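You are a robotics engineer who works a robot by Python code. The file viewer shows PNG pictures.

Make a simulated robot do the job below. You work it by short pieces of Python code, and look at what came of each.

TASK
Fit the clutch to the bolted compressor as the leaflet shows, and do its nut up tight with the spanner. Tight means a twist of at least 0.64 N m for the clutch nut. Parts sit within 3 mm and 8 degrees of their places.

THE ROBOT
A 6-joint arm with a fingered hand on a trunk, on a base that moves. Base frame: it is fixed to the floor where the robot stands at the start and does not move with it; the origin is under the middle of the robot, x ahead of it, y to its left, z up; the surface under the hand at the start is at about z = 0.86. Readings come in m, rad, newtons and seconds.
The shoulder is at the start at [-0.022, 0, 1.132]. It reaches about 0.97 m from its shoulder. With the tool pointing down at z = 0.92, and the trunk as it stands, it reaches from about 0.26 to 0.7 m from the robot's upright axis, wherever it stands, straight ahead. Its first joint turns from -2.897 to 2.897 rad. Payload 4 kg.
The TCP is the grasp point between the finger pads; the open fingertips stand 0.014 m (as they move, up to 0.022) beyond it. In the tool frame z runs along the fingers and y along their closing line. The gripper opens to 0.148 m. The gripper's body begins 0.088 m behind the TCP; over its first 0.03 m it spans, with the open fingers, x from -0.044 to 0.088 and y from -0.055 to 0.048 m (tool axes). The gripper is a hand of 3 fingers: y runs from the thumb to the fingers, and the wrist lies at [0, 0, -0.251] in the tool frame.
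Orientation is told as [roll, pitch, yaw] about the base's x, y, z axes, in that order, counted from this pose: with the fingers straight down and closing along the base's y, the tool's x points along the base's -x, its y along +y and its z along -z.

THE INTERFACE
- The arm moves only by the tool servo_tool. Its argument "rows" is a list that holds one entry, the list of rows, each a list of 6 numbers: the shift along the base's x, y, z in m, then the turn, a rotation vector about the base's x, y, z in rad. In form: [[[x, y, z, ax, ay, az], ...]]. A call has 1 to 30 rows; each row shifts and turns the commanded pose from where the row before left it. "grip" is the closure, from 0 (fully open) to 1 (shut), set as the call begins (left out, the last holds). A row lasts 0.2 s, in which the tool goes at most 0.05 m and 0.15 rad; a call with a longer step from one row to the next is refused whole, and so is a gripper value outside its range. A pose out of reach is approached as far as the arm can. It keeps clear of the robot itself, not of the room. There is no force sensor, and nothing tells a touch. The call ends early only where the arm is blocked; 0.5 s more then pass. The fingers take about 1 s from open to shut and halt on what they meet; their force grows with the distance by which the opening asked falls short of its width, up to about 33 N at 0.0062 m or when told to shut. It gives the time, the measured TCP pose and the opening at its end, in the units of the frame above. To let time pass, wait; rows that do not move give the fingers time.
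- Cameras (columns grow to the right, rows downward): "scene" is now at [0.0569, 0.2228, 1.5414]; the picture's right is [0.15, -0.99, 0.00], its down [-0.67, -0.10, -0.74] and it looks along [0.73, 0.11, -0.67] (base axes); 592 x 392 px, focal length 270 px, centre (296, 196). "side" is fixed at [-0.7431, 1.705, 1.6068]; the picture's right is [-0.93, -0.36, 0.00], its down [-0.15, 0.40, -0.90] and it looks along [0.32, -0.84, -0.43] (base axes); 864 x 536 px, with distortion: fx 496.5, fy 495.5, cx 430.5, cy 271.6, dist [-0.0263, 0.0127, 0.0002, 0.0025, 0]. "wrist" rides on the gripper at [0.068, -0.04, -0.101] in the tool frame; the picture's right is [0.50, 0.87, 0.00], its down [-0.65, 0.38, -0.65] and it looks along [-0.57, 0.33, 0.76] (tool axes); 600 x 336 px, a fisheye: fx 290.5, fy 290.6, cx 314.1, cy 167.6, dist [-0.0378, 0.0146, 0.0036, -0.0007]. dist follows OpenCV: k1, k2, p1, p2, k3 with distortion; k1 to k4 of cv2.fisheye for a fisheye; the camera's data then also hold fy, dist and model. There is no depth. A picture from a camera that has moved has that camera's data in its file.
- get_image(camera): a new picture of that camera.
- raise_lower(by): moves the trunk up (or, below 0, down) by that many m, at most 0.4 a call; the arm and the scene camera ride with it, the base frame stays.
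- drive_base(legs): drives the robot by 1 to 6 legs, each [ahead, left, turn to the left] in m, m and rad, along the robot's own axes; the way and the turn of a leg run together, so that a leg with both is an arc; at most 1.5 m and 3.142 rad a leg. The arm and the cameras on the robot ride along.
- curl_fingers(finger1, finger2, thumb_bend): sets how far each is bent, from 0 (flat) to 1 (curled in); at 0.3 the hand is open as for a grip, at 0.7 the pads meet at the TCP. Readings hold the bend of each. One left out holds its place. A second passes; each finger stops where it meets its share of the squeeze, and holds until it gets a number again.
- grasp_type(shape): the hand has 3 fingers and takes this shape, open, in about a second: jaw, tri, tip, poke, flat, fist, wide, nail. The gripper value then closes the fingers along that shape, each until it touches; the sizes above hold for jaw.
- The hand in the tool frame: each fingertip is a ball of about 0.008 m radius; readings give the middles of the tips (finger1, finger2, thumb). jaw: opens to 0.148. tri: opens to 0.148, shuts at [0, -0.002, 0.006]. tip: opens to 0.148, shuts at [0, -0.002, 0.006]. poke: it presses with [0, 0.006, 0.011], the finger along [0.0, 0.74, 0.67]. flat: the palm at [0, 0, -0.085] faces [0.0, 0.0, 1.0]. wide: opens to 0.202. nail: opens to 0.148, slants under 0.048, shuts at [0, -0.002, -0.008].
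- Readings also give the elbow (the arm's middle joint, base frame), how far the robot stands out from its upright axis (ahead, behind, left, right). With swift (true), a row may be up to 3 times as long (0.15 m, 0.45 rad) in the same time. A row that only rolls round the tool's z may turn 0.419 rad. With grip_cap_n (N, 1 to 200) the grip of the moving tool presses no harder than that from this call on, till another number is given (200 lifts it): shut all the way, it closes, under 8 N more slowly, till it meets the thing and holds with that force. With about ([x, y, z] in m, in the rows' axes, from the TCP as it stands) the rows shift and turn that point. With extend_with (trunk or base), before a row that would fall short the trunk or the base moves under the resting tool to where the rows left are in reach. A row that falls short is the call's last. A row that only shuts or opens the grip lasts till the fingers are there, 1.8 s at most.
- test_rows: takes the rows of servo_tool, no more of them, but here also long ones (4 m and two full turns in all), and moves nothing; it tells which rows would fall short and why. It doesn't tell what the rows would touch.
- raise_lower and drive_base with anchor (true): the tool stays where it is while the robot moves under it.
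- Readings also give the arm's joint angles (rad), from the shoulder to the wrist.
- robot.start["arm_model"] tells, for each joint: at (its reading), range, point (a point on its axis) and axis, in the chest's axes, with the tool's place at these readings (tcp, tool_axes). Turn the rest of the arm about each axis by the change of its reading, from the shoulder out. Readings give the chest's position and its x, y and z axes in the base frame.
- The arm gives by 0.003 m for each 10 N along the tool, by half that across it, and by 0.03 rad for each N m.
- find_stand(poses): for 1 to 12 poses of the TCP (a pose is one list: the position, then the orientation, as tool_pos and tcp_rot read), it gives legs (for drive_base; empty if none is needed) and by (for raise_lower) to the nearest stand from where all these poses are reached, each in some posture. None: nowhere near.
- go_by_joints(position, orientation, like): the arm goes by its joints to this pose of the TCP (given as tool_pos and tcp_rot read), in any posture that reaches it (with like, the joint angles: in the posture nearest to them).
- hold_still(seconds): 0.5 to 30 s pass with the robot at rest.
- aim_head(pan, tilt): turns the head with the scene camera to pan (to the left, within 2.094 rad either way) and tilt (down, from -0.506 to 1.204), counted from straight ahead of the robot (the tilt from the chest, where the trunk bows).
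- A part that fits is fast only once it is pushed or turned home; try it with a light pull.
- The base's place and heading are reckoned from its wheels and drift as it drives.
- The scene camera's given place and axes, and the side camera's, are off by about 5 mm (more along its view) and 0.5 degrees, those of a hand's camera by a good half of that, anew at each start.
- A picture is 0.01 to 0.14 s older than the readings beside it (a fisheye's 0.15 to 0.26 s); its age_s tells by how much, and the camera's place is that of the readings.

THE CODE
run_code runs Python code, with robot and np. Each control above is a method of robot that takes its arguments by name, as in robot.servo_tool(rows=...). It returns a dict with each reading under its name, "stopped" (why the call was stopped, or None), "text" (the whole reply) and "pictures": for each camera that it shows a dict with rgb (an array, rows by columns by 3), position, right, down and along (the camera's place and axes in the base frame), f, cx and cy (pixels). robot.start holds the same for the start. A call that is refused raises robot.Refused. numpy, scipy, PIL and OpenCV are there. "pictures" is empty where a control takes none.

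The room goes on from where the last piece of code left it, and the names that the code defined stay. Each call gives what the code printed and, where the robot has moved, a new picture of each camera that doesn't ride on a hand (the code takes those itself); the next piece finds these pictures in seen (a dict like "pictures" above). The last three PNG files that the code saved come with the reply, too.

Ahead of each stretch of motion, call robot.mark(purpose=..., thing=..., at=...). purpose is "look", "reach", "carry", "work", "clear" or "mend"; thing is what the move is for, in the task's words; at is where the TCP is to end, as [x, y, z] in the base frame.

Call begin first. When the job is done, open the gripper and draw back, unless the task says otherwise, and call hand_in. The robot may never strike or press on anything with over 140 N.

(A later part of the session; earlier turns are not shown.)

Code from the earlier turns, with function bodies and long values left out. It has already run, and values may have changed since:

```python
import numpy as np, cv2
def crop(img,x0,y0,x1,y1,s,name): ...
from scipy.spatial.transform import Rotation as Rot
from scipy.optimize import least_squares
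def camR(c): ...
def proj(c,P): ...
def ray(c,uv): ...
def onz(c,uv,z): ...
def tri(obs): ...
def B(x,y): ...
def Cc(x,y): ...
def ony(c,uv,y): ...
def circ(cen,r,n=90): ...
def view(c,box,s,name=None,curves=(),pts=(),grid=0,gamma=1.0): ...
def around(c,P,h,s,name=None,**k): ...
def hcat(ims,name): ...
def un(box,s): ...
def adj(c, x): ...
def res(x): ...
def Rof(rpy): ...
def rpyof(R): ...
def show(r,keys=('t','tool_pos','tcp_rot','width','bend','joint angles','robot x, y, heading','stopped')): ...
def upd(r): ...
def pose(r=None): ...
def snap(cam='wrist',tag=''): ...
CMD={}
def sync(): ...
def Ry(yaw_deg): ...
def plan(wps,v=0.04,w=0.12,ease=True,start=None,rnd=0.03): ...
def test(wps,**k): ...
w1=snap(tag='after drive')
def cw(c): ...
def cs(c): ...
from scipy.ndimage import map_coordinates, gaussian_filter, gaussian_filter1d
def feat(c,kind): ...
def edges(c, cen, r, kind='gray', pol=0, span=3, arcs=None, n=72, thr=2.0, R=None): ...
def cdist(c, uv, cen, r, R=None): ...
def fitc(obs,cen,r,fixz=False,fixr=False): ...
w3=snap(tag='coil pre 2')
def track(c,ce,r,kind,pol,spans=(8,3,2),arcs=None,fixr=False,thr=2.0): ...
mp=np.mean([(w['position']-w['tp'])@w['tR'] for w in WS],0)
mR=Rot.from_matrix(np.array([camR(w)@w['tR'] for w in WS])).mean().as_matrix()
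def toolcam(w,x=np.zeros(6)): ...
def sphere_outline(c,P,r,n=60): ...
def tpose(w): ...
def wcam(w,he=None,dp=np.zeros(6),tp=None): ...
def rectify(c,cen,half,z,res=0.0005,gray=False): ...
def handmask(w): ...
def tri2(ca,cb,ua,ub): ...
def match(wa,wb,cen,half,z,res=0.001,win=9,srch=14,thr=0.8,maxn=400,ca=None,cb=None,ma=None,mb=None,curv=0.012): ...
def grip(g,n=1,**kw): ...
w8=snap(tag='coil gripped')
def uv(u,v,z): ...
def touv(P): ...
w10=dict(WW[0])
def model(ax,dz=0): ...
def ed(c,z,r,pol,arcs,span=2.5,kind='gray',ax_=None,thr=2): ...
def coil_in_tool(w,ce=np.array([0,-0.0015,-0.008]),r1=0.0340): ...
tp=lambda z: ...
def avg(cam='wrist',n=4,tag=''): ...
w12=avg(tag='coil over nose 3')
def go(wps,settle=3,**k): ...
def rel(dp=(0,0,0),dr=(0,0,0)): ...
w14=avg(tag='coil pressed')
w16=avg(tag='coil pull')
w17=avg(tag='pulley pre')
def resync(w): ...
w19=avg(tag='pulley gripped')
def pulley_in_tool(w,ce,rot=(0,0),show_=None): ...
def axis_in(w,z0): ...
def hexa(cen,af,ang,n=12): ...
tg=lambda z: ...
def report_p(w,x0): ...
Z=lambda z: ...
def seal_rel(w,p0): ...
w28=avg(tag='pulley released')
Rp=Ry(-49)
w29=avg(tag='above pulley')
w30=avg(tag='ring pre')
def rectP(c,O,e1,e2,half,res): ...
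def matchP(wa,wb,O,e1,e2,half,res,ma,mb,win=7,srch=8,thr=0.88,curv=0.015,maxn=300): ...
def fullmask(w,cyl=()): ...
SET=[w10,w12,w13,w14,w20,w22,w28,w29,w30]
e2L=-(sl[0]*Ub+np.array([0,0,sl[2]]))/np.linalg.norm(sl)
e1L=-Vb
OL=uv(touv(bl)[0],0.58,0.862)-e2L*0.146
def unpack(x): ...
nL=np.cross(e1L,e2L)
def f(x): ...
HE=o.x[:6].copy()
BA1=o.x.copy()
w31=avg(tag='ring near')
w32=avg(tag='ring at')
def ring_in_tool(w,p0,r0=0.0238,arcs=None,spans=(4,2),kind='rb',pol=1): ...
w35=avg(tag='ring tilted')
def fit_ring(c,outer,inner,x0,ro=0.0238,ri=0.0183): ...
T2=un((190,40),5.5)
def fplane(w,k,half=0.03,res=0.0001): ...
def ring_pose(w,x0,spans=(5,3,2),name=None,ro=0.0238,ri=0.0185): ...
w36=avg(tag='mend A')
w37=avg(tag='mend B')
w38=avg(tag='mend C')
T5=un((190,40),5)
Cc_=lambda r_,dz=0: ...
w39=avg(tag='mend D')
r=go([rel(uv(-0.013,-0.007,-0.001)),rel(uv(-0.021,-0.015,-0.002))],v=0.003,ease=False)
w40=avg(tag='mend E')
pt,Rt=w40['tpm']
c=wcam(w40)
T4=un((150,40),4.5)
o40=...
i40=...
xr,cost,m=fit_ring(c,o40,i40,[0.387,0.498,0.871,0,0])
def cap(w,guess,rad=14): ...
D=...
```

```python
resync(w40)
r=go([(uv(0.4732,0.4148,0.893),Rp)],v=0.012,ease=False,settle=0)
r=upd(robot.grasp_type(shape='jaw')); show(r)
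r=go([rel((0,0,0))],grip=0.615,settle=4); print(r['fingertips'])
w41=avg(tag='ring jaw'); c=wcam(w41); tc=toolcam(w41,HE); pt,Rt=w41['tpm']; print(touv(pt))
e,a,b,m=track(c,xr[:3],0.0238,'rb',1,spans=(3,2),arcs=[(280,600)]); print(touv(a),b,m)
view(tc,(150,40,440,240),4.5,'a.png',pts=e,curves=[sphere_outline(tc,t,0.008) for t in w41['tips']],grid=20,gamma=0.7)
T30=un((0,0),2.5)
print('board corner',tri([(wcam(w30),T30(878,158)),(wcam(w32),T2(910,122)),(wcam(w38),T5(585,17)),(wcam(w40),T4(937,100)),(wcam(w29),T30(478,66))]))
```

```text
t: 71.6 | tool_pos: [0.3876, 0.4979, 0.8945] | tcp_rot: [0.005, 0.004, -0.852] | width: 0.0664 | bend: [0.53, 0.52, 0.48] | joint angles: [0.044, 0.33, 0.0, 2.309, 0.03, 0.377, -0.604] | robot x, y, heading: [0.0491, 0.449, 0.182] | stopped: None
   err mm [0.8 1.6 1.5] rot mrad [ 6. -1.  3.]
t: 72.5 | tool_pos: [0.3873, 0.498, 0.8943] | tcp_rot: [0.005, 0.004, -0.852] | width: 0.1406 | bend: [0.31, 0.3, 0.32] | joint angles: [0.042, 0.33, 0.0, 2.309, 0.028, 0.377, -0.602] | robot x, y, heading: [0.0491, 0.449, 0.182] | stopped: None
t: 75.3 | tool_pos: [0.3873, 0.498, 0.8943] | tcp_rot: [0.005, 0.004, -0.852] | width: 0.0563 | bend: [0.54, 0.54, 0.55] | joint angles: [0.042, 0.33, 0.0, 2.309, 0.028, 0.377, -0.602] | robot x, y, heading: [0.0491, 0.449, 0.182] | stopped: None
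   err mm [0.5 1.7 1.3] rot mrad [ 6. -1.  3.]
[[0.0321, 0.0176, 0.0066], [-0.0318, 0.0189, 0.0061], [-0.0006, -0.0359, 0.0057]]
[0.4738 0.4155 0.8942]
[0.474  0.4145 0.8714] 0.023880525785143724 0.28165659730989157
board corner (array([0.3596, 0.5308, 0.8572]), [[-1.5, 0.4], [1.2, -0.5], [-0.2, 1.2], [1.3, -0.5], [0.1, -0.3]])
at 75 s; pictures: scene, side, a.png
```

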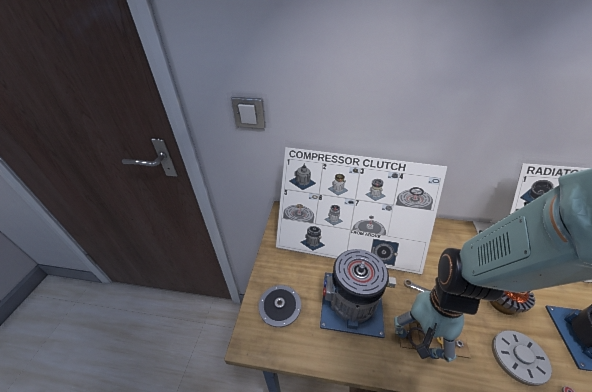

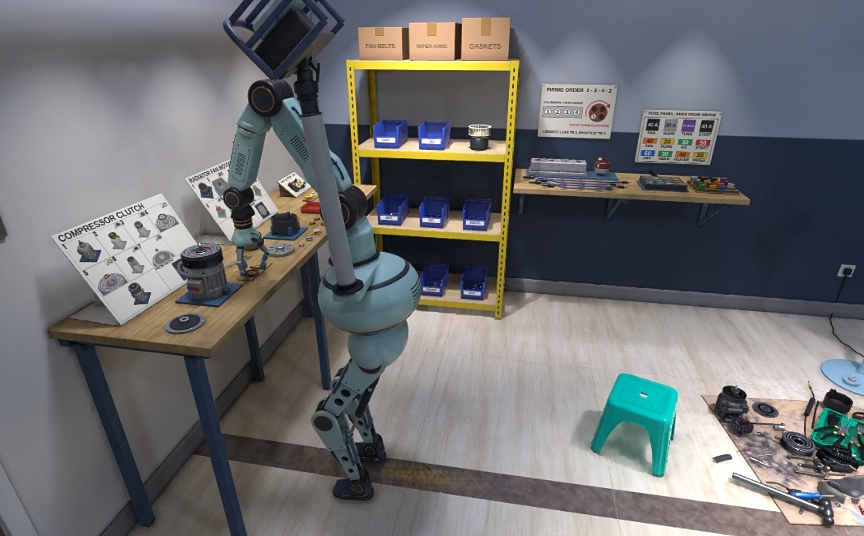

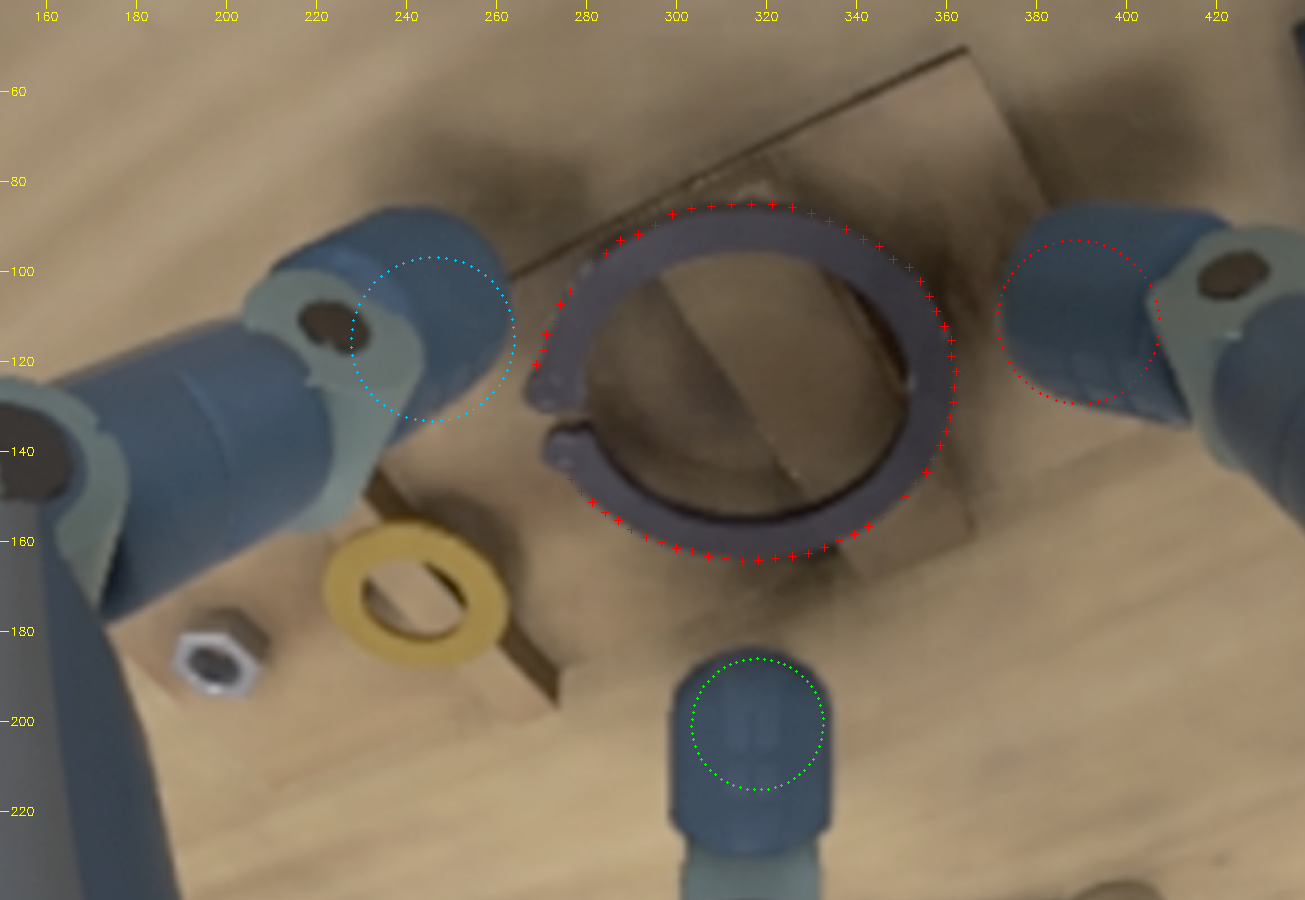

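```python
def caps(w):
    im=w['rgb'].astype(float); tc=toolcam(w,HE); out=[]
    for k,az in ((0,30),(2,270)):
        t=np.array(w['tips'][k]); u=np.array([np.cos(np.radians(az)),np.sin(np.radians(az)),0]); nrm=np.array([u[1],-u[0],0]); nrm*=np.sign(nrm@mp)
        best=None
        for s in np.radians(np.arange(-20,90,2)):
            q=proj(tc,t+0.0215*(u*np.sin(s)-np.array([0,0,np.cos(s)]))+nrm*0.009)[0]; x,y=int(round(q[0])),int(round(q[1]))
            p_=im[y-2:y+3,x-2:x+3].reshape(-1,3).mean(0); ring_=np.array([im[int(y+9*np.sin(a)),int(x+12*np.cos(a))] for a in np.linspace(0,6.28,12)]).mean(0)
            sc_=(p_[0]-p_[1])-(ring_[0]-ring_[1])+0.3*(ring_.mean()-p_.mean())
            if best is None or sc_>best[0]: best=(sc_,q)
        q=best[1]
        for it in range(3):
            a=np.linspace(0,2*np.pi,24,endpoint=False); s=np.arange(2,12,0.1); P=[]
            for aa in a:
                xy=q+s[:,None]*np.array([np.cos(aa),0.8*np.sin(aa)]); pr=map_coordinates(im[...,1],[xy[:,1],xy[:,0]],order=1)
                g=gaussian_filter1d(pr,6,order=1); P.append(xy[np.argmax(g)])
            el=cv2.fitEllipse(np.array(P,np.float32)); q=np.array(el[0])
        out.append((k,q,el[1],t,u,nrm))
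    return out
CP=[w1,w3,w8,w10,w12,w14,w16,w17,w19,w28,w29,w30,w31,w32,w35,w36,w37,w38,w39,w40,w41]
DATA=[]
for w in CP:
    for k,q,sz,t,u,nrm in caps(w):
        if 7<min(sz)<14 and 12<max(sz)<20: DATA.append((k,q,t,u,nrm))
print(len(DATA))
def capsfit(dd,base=HE):
    def f(x,full=False):
        he=base.copy(); tc=toolcam(w41,he); tc['position']=tc['position']+x[:3]; r=[]; pts=[]
        for k,q,t,u,nrm in DATA:
            d=ray(tc,q)[0]; P=tc['position']+d*((dd+t@nrm*0.5-tc['position']@nrm)/(d@nrm)); dr=(P-t)@u; dz=(P-t)[2]
            r.append((np.hypot(dr,dz)-x[3+k//2])/0.0005); pts.append((k,dr*1e3,dz*1e3))
        return np.array(pts) if full else np.r_[r,x[:2]/0.0004]
    o=least_squares(f,[0,0,0,0.022,0.022],loss='soft_l1',x_scale=1e-3); return o,f
for dd in (0.008,0.009,0.010):
    o,f=capsfit(dd); print(dd,o.x,o.cost,np.sqrt(np.diag(np.linalg.inv(o.jac.T@o.jac))))
print(f(np.r_[0,0,0,0,0],True).round(1).tolist())
tc=toolcam(w41,HE); view(tc,(280,170,355,300),9,'a.png',grid=10,gamma=0.6)
```

```text
42
0.008 [ 0.0001 -0.0003 -0.0033  0.0223  0.023 ] 15.138842560349566 [0.0003 0.0004 0.0009 0.0006 0.0006]
0.009 [ 0.0002 -0.0004 -0.0022  0.0223  0.023 ] 16.023418333594204 [0.0004 0.0005 0.001  0.0006 0.0007]
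0.01 [ 0.0005 -0.0006 -0.0011  0.0223  0.0231] 17.314586195320576 [0.0005 0.0006 0.0011 0.0007 0.0008]
[[0.0, -5.4, -21.6], [2.0, -4.3, -22.9], [0.0, 3.4, -22.0], [2.0, 0.8, -22.7], [0.0, 11.1, -18.6], [2.0, 3.0, -23.0], [0.0, 10.8, -18.6], [2.0, 3.1, -22.4], [0.0, 10.7, -18.8], [2.0, 2.9, -22.4], [0.0, 10.9, -18.8], [2.0, 2.9, -22.5], [0.0, 11.3, -20.0], [2.0, 2.7, -22.5], [0.0, -5.1, -22.3], [2.0, -5.0, -22.4], [0.0, 6.9, -20.8], [2.0, 2.6, -22.2], [0.0, -4.0, -21.2], [2.0, -7.3, -22.6], [0.0, -5.2, -22.3], [2.0, -5.0, -20.7], [0.0, 14.7, -16.2], [2.0, 8.6, -21.0], [0.0, 16.7, -12.1], [2.0, 19.3, -10.8], [0.0, 18.0, -11.4], [2.0, 17.9, -13.2], [0.0, 22.1, -5.0], [2.0, 22.2, -6.7], [0.0, 20.6, -8.2], [2.0, 21.6, -7.5], [0.0, 20.6, -8.2], [2.0, 21.0, -6.6], [0.0, 20.7, -8.2], [2.0, 21.0, -6.5], [0.0, 13.8, -17.5], [2.0, 10.6, -19.0], [0.0, 13.7, -17.5], [2.0, 8.6, -20.2], [0.0, 13.8, -18.2], [2.0, 8.6, -20.2]]
at 75 s; pictures: a.png
```

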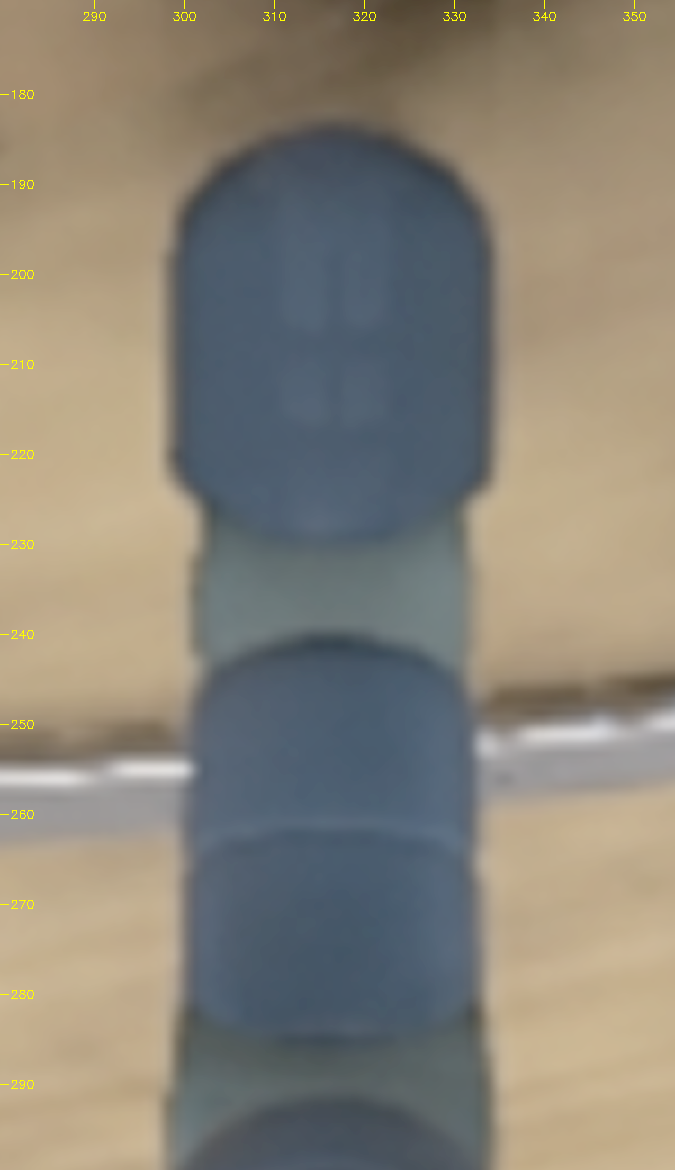

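```python
HE[:3]+=mR@np.array([0.0001,-0.0002,-0.003]); print(HE, toolcam(w41,HE)['position'])
robot.mark(purpose='reach',thing='snap ring',at=[0.3875,0.4975,0.881])
resync(w41)
r=go([(uv(0.474,0.4151,0.8808),Rp)],v=0.005)
w42=avg(tag='ring jaw low'); c=wcam(w42); pt,Rt=w42['tpm']; print(touv(pt),'tips',[touv(pt+Rt@np.array(t)) for t in w42['tips']])
def ring_tool(w,x0,spans=(4,2),name=None):
    # top face only: outer edge on the far half, inner edge on the near half, in tool axes (camera at azimuth 330)
    tc=toolcam(w,HE); x=np.array(x0,float)
    for sp in spans:
        R=Rot.from_rotvec([x[3],x[4],0]).as_matrix()
        eo=edges(tc,x[:3],0.0238,'rb',1,sp,arcs=[(52,128),(172,190)],R=R,thr=3); ei=edges(tc,x[:3],0.0185,'rb',-1,sp,arcs=[(245,425)],R=R,thr=2)
        def f(x):
            R=Rot.from_rotvec([x[3],x[4],0]).as_matrix()
            return np.r_[cdist(tc,eo,x[:3],0.0238,R),cdist(tc,ei,x[:3],0.0185,R),x[3:]/0.1]
        o=least_squares(f,x,loss='soft_l1',f_scale=0.4,x_scale=[1e-3]*3+[.05]*2); x=o.x
    R=Rot.from_rotvec([x[3],x[4],0]).as_matrix(); C=lambda r_:x[:3]+circ([0,0,0],r_)@R.T
    if name: view(tc,(200,50,430,230),6,name,curves=[C(0.0238),C(0.0185)]+[sphere_outline(tc,t,0.008) for t in w['tips']],grid=20,gamma=0.7)
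    print('ring in tool',x,np.median(np.abs(o.fun)),len(eo),len(ei)); return x
xt=ring_tool(w42,[0,0,0.0064,0,0],name='a.png')
```

```text
[-0.0011  0.0017 -0.0026  0.0016 -0.0024 -0.0009] [ 0.0688 -0.0413 -0.105 ]
t: 76.8 | tool_pos: [0.3876, 0.4971, 0.8794] | tcp_rot: [-0.003, -0.002, -0.861] | width: 0.0563 | bend: [0.54, 0.54, 0.55] | joint angles: [0.037, 0.368, 0.0, 2.307, 0.003, 0.34, -0.564] | robot x, y, heading: [0.0491, 0.449, 0.182] | stopped: None
   err mm [ 0.   0.3 -1.4] rot mrad [-3.  1. -6.]
[0.4743 0.4159 0.8799] tips [array([0.4736, 0.4525, 0.8732]), array([0.5065, 0.3978, 0.8739]), array([0.4435, 0.3975, 0.8743])]
ring in tool [-0.0002 -0.0016  0.0053 -0.006   0.0112] 0.17470280105925043 19 37
at 77 s; pictures: scene, side, a.png
```

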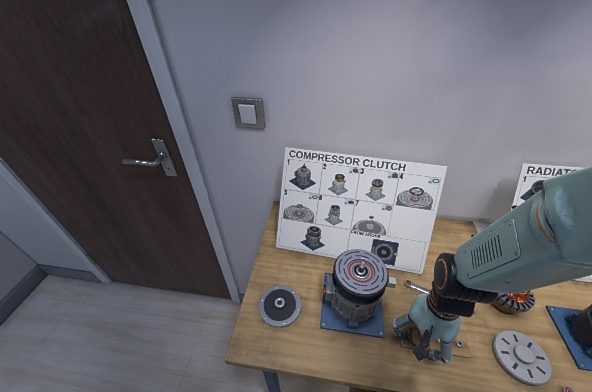

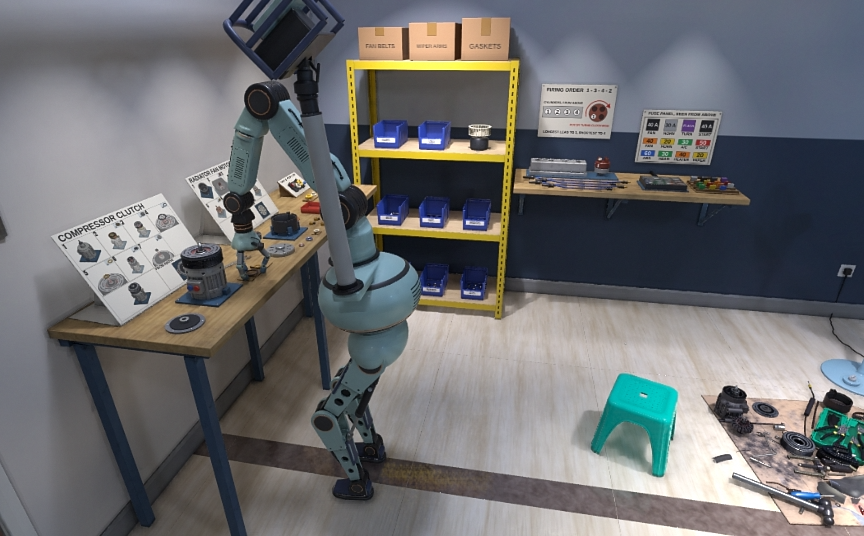

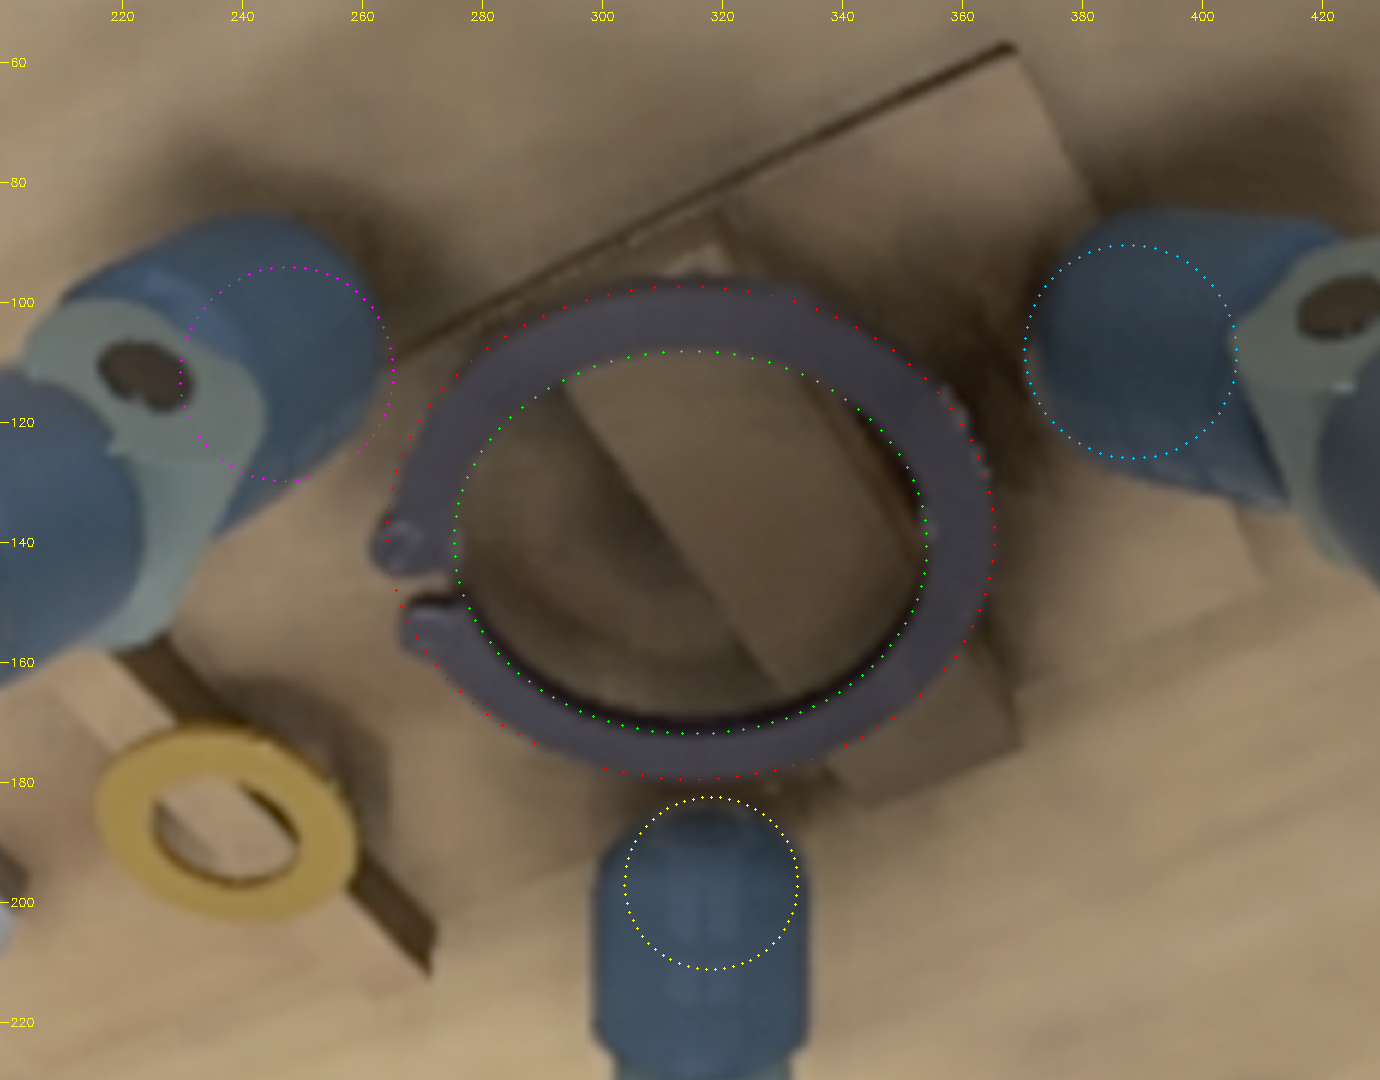

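```python
r=go([rel(uv(-0.0007,-0.0004,0.0012))],ease=False,settle=1,quiet=True)
r=grip(0.70,n=3,grip_cap_n=4)
w43=avg(tag='ring pinch'); xt=ring_tool(w43,[0,0,0.0064,0,0],name='a.png'); print(touv(tpose(w43)[0]))
```

```text
t: 78.6 | tool_pos: [0.3877, 0.4969, 0.8808] | tcp_rot: [-0.003, -0.002, -0.861] | width: 0.0453 | bend: [0.58, 0.58, 0.58] | joint angles: [0.037, 0.365, 0.0, 2.311, 0.003, 0.34, -0.564] | robot x, y, heading: [0.0491, 0.449, 0.182] | stopped: None
   tips [[0.0272, 0.0159, 0.0058], [-0.0267, 0.0144, 0.0055], [0.0003, -0.0321, 0.0056]]
ring in tool [-0.001   0.      0.0069 -0.0212  0.0239] 0.15273578412467909 19 35
[0.4734 0.4149 0.8815]
at 79 s; pictures: scene, side, a.png
```

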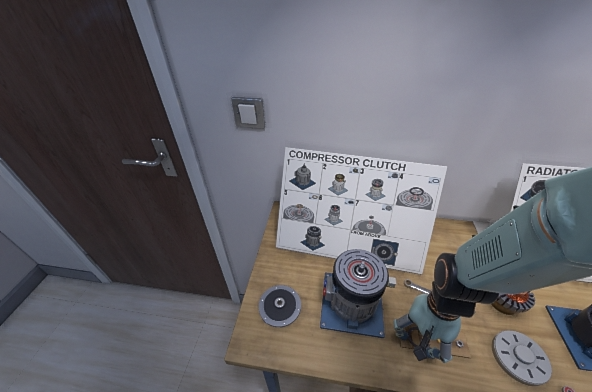

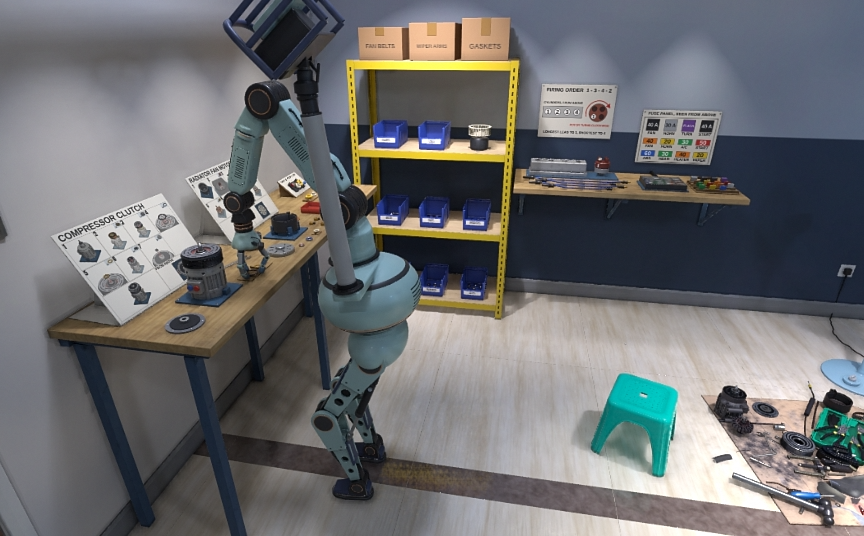

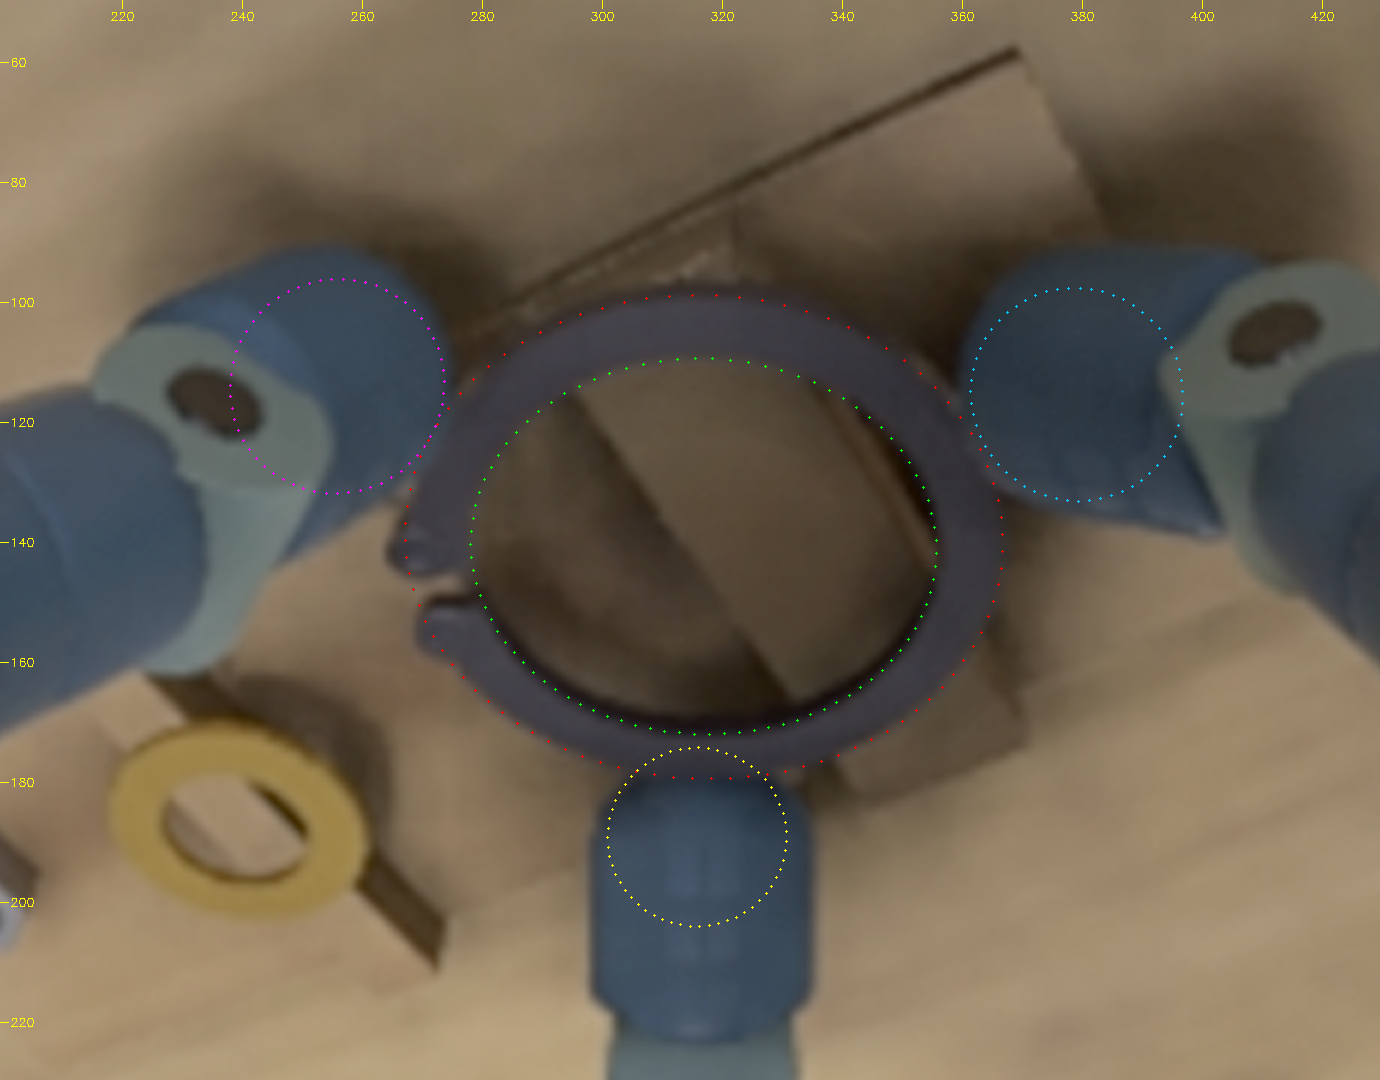

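```python
robot.mark(purpose='carry',thing='snap ring',at=[0.4248,0.6553,1.03])
r=go([rel((0,0,0.012))],v=0.006,ease=False); print(r['fingertips'])
w44=avg(tag='ring lifted'); xt=ring_tool(w44,xt,name='a.png')
```

```text
t: 79.9 | tool_pos: [0.3863, 0.498, 0.8924] | tcp_rot: [-0.003, -0.002, -0.861] | width: 0.0452 | bend: [0.58, 0.58, 0.58] | joint angles: [0.037, 0.332, 0.0, 2.311, 0.003, 0.374, -0.564] | robot x, y, heading: [0.0491, 0.449, 0.182] | stopped: None
   err mm [-0.7  1.8 -1.6] rot mrad [-3.  1. -6.]
[[0.0272, 0.0159, 0.0058], [-0.0257, 0.0152, 0.0063], [0.0003, -0.0321, 0.0056]]
ring in tool [ 0.0005 -0.0006  0.0057 -0.0002  0.026 ] 0.14957613457905533 19 37
at 80 s; pictures: scene, side, a.png
```

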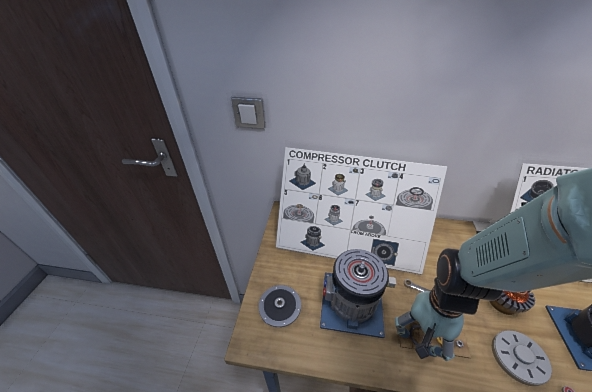

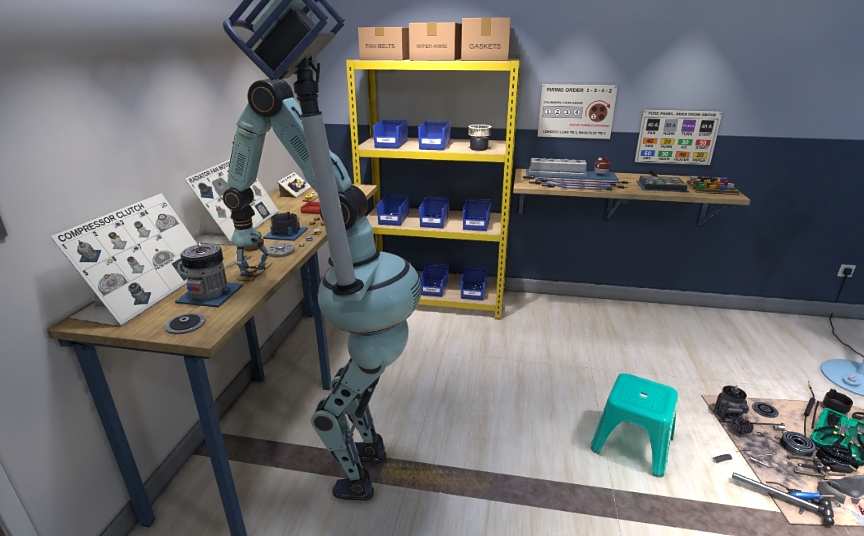

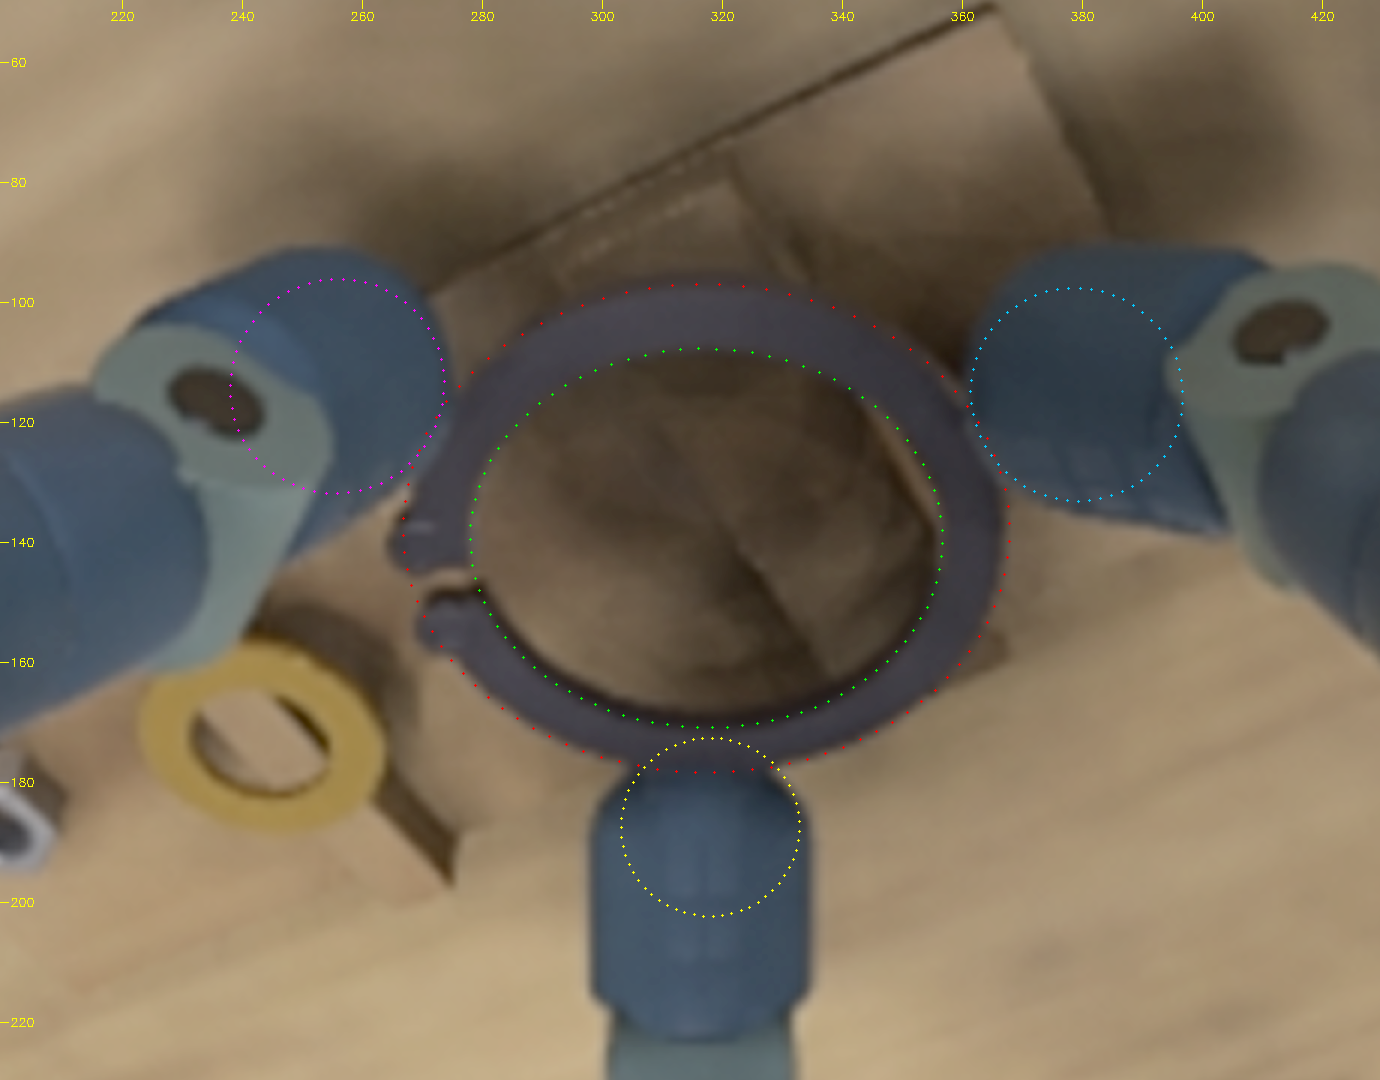

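```python
pl=BA1[6+6*len(SET)+14:]; nn=nL+pl[1]*e1L+pl[2]*e2L; nn/=np.linalg.norm(nn); OL2=OL+pl[0]*nL+[0,0,0.003]
e1=e1L-nn*(e1L@nn); e1/=np.linalg.norm(e1); e1[2]=0; e1/=np.linalg.norm(e1); e2=np.cross(nn,e1)
a=rectP(wcam(w10),OL2+e1*0.155-e2*0.07,e1,e2,0.06,0.0002)[0]; b=rectP(wcam(w12),OL2-e1*0.035-e2*0.08,e1,e2,0.06,0.0002)[0]
hcat([a,b],'a.png')
c=wcam(w44); pt,Rt=w44['tpm']; T6=un((200,50),6); cen=pt+Rt@xt[:3]
g=onz(c,T6(432,590),cen[2]); gaz=np.degrees(np.arctan2(*(g-cen)[1::-1]))%360; print(gaz)
c=wcam(w32); g=onz(c,T2(478,753),0.8744); cen=onz(c,T2(705,640),0.8744); print(np.degrees(np.arctan2(*(g-np.array([0.3927,0.5029,0]))[1::-1]))%360)
```

```text
260.10320035219
278.91817874902074
at 80 s; pictures: a.png
```

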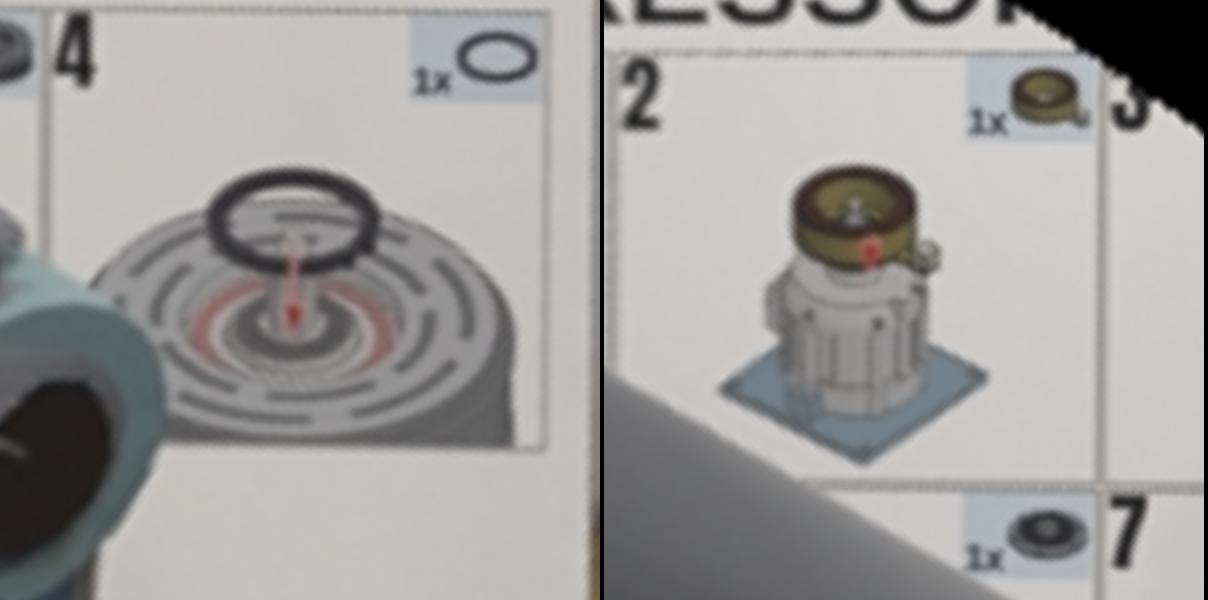

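```python
resync(w44); Rr=Ry(-28.6); ax=np.array([0.4249,0.6553]); off=Rr@np.r_[xt[:2],0]; p0=CMD['p']
r=go([(p0+[0,0,0.05],None),(p0+[0.004,0.012,0.14],Ry(-42)),(np.r_[(p0[:2]+ax)/2,1.075],Ry(-34)),(np.r_[ax-off[:2],1.072],Rr),(np.r_[ax-off[:2],1.037],None)],v=0.028); print(r['fingertips'])
w45=avg(tag='ring over'); c=wcam(w45); pt,Rt=w45['tpm']; print(pt,rpyof(Rt)); tc=toolcam(w45,HE)
C=lambda r_:xt[:3]+circ([0,0,0],r_)@Rot.from_rotvec([xt[3],xt[4],0]).as_matrix().T
sl_=(np.r_[ax,1.013]-pt)@Rt
view(tc,(200,30,430,230),6,'a.png',curves=[C(0.0238),C(0.0185),circ(sl_,0.0152),circ(sl_+[0,0,0.0025],0.0265)],grid=20,gamma=0.6)
```

```text
t: 83.4 | tool_pos: [0.4249, 0.6542, 1.0376] | tcp_rot: [0.002, 0.0, -0.5] | width: 0.0441 | bend: [0.58, 0.58, 0.58] | joint angles: [-0.321, 0.202, 0.0, 1.927, -0.051, 0.892, -0.536] | robot x, y, heading: [0.0491, 0.449, 0.182] | stopped: None
   err mm [-0.7 -1.4  0.6] rot mrad [ 2. -1. -1.]
[[0.0272, 0.0159, 0.0058], [-0.0257, 0.0152, 0.0063], [-0.0003, -0.0299, 0.0058]]
[0.4246 0.6542 1.0374] [ 0.001  -0.     -0.4997]
at 83 s; pictures: scene, side, a.png
```

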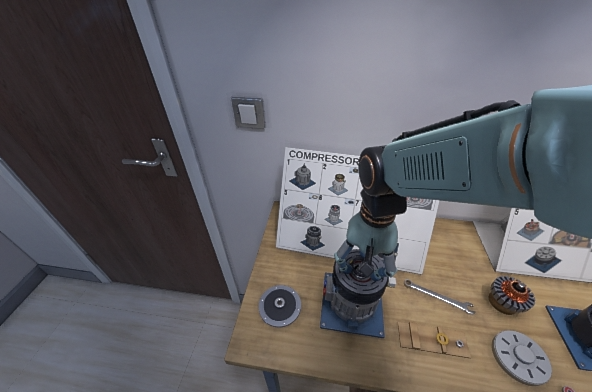

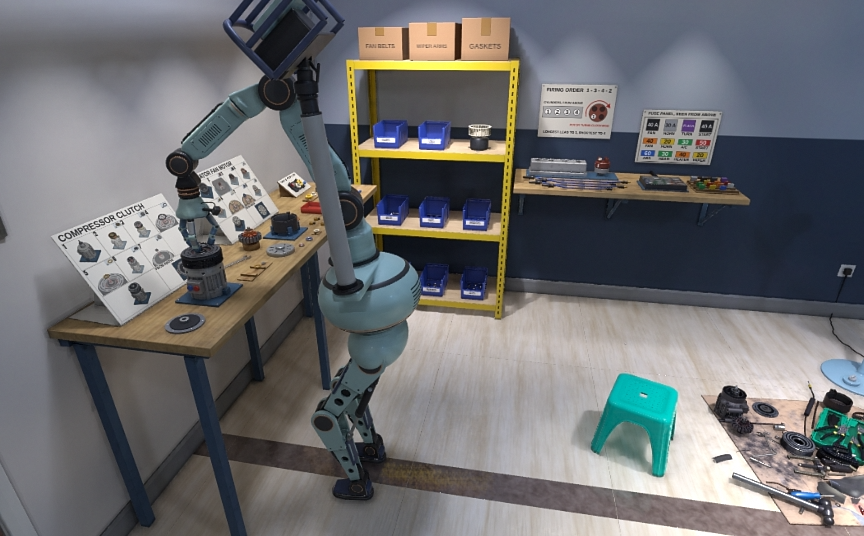

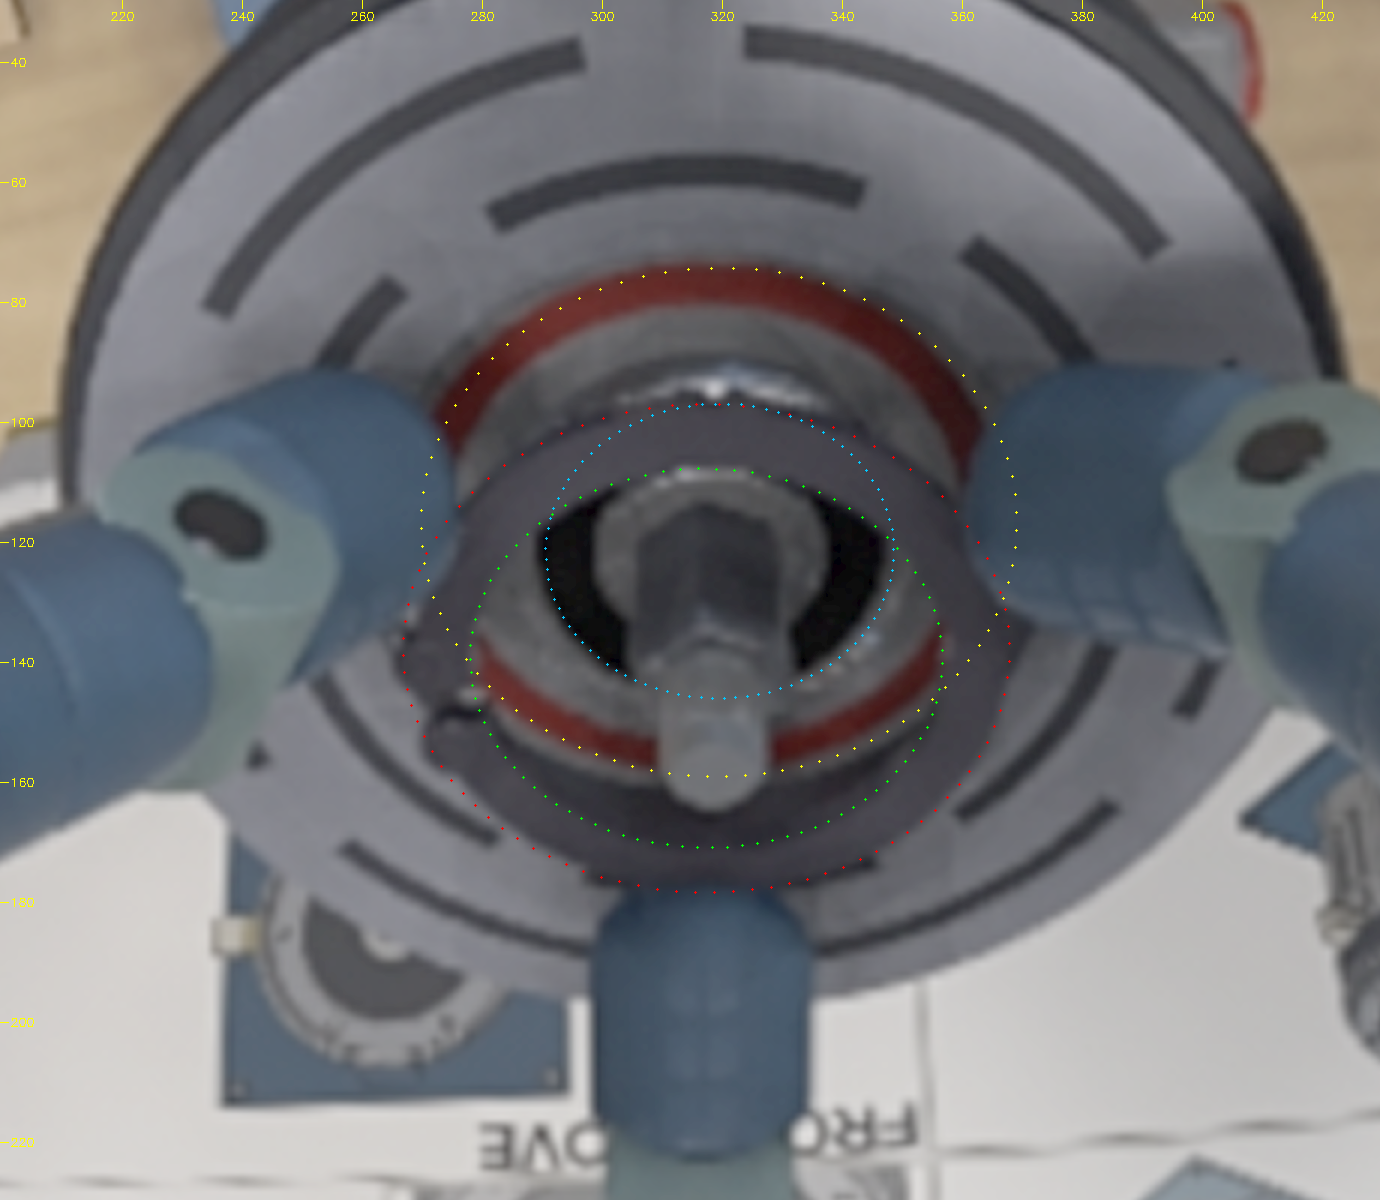

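```python
def red_tool(w,p0,arcs=((290,380),(95,135),(165,205)),arcs_in=None):
    tc=toolcam(w,HE); p0=np.array(p0,float)
    for sp in (4,2):
        e1=edges(tc,p0,0.0265,'rg',-1,sp,arcs,thr=4); e2=edges(tc,p0,0.0227,'rg',1,sp,arcs_in or arcs,thr=4)
        o=least_squares(lambda x:np.r_[cdist(tc,e1,x,0.0265),cdist(tc,e2,x,0.0227)],p0,loss='soft_l1',f_scale=0.3,x_scale=1e-3); p0=o.x
    return p0,np.median(np.abs(o.fun))
pr,m=red_tool(w45,sl_+[0,0,0.0025]); print(pr,m,'world',pt+Rt@pr)
def ring_tool2(w,x):
    tc=toolcam(w,HE); R=Rot.from_rotvec([x[3],x[4],0]).as_matrix()
    ei=np.vstack([edges(tc,x[:3],0.0185,'gray',0,2,arcs=[(262,400)],R=R,thr=2),edges(tc,x[:3],0.0185,'rg',-1,2,arcs=[(60,75),(225,240)],R=R,thr=2).reshape(-1,2)])
    eo=edges(tc,x[:3],0.0238,'gray',1,2,arcs=[(55,125),(175,215)],R=R,thr=2)
    o=least_squares(lambda p:np.r_[cdist(tc,eo,p,0.0238,R),cdist(tc,ei,p,0.0185,R)],x[:3],loss='soft_l1',f_scale=0.3,x_scale=1e-3)
    return np.r_[o.x,x[3:]],np.median(np.abs(o.fun))
xt2,m=ring_tool2(w45,xt); print(xt2,m)
d=Rt@(pr-xt2[:3]); print('ring to axis',d)
r=go([rel((d[0],d[1],-0.0062))],v=0.003,ease=False)
w46=avg(tag='ring low'); pt,Rt=tpose(w46); print(pt)
pr,m=red_tool(w46,(np.r_[ax,1.0105]-pt)@Rt,arcs=((305,355),(100,135),(165,200))); xt2,m2=ring_tool2(w46,xt2); print(pr,m,xt2,m2,'ring to axis',Rt@(pr-xt2[:3]))
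tc=toolcam(w46,HE); xt=xt2
view(tc,(230,60,400,200),8,'a.png',curves=[C(0.0238),C(0.0185),circ(pr-[0,0,0.0025],0.0152),circ(pr,0.0265)],grid=20,gamma=0.6)
```

```text
[ 0.0001 -0.0003  0.0266] 0.10217836396982954 world [0.4243 0.654  1.0108]
[ 0.0001  0.0001  0.0066 -0.0002  0.026 ] 0.29696703187809054
ring to axis [-0.0002 -0.0003 -0.0199]
t: 85.0 | tool_pos: [0.4245, 0.6541, 1.032] | tcp_rot: [0.003, 0.0, -0.5] | width: 0.0452 | bend: [0.58, 0.59, 0.57] | joint angles: [-0.321, 0.211, 0.0, 1.934, -0.051, 0.876, -0.536] | robot x, y, heading: [0.0491, 0.449, 0.182] | stopped: None
   err mm [-0.9 -1.2  1.2] rot mrad [ 3. -1. -1.]
[0.4243 0.6534 1.0317]
[ 0.0001 -0.0002  0.021 ] 0.1145849586073012 [-0.0009  0.0002  0.0078 -0.0002  0.026 ] 0.21577043493179485 ring to axis [-0.0011  0.0002 -0.0132]
at 85 s; pictures: scene, side, a.png
```

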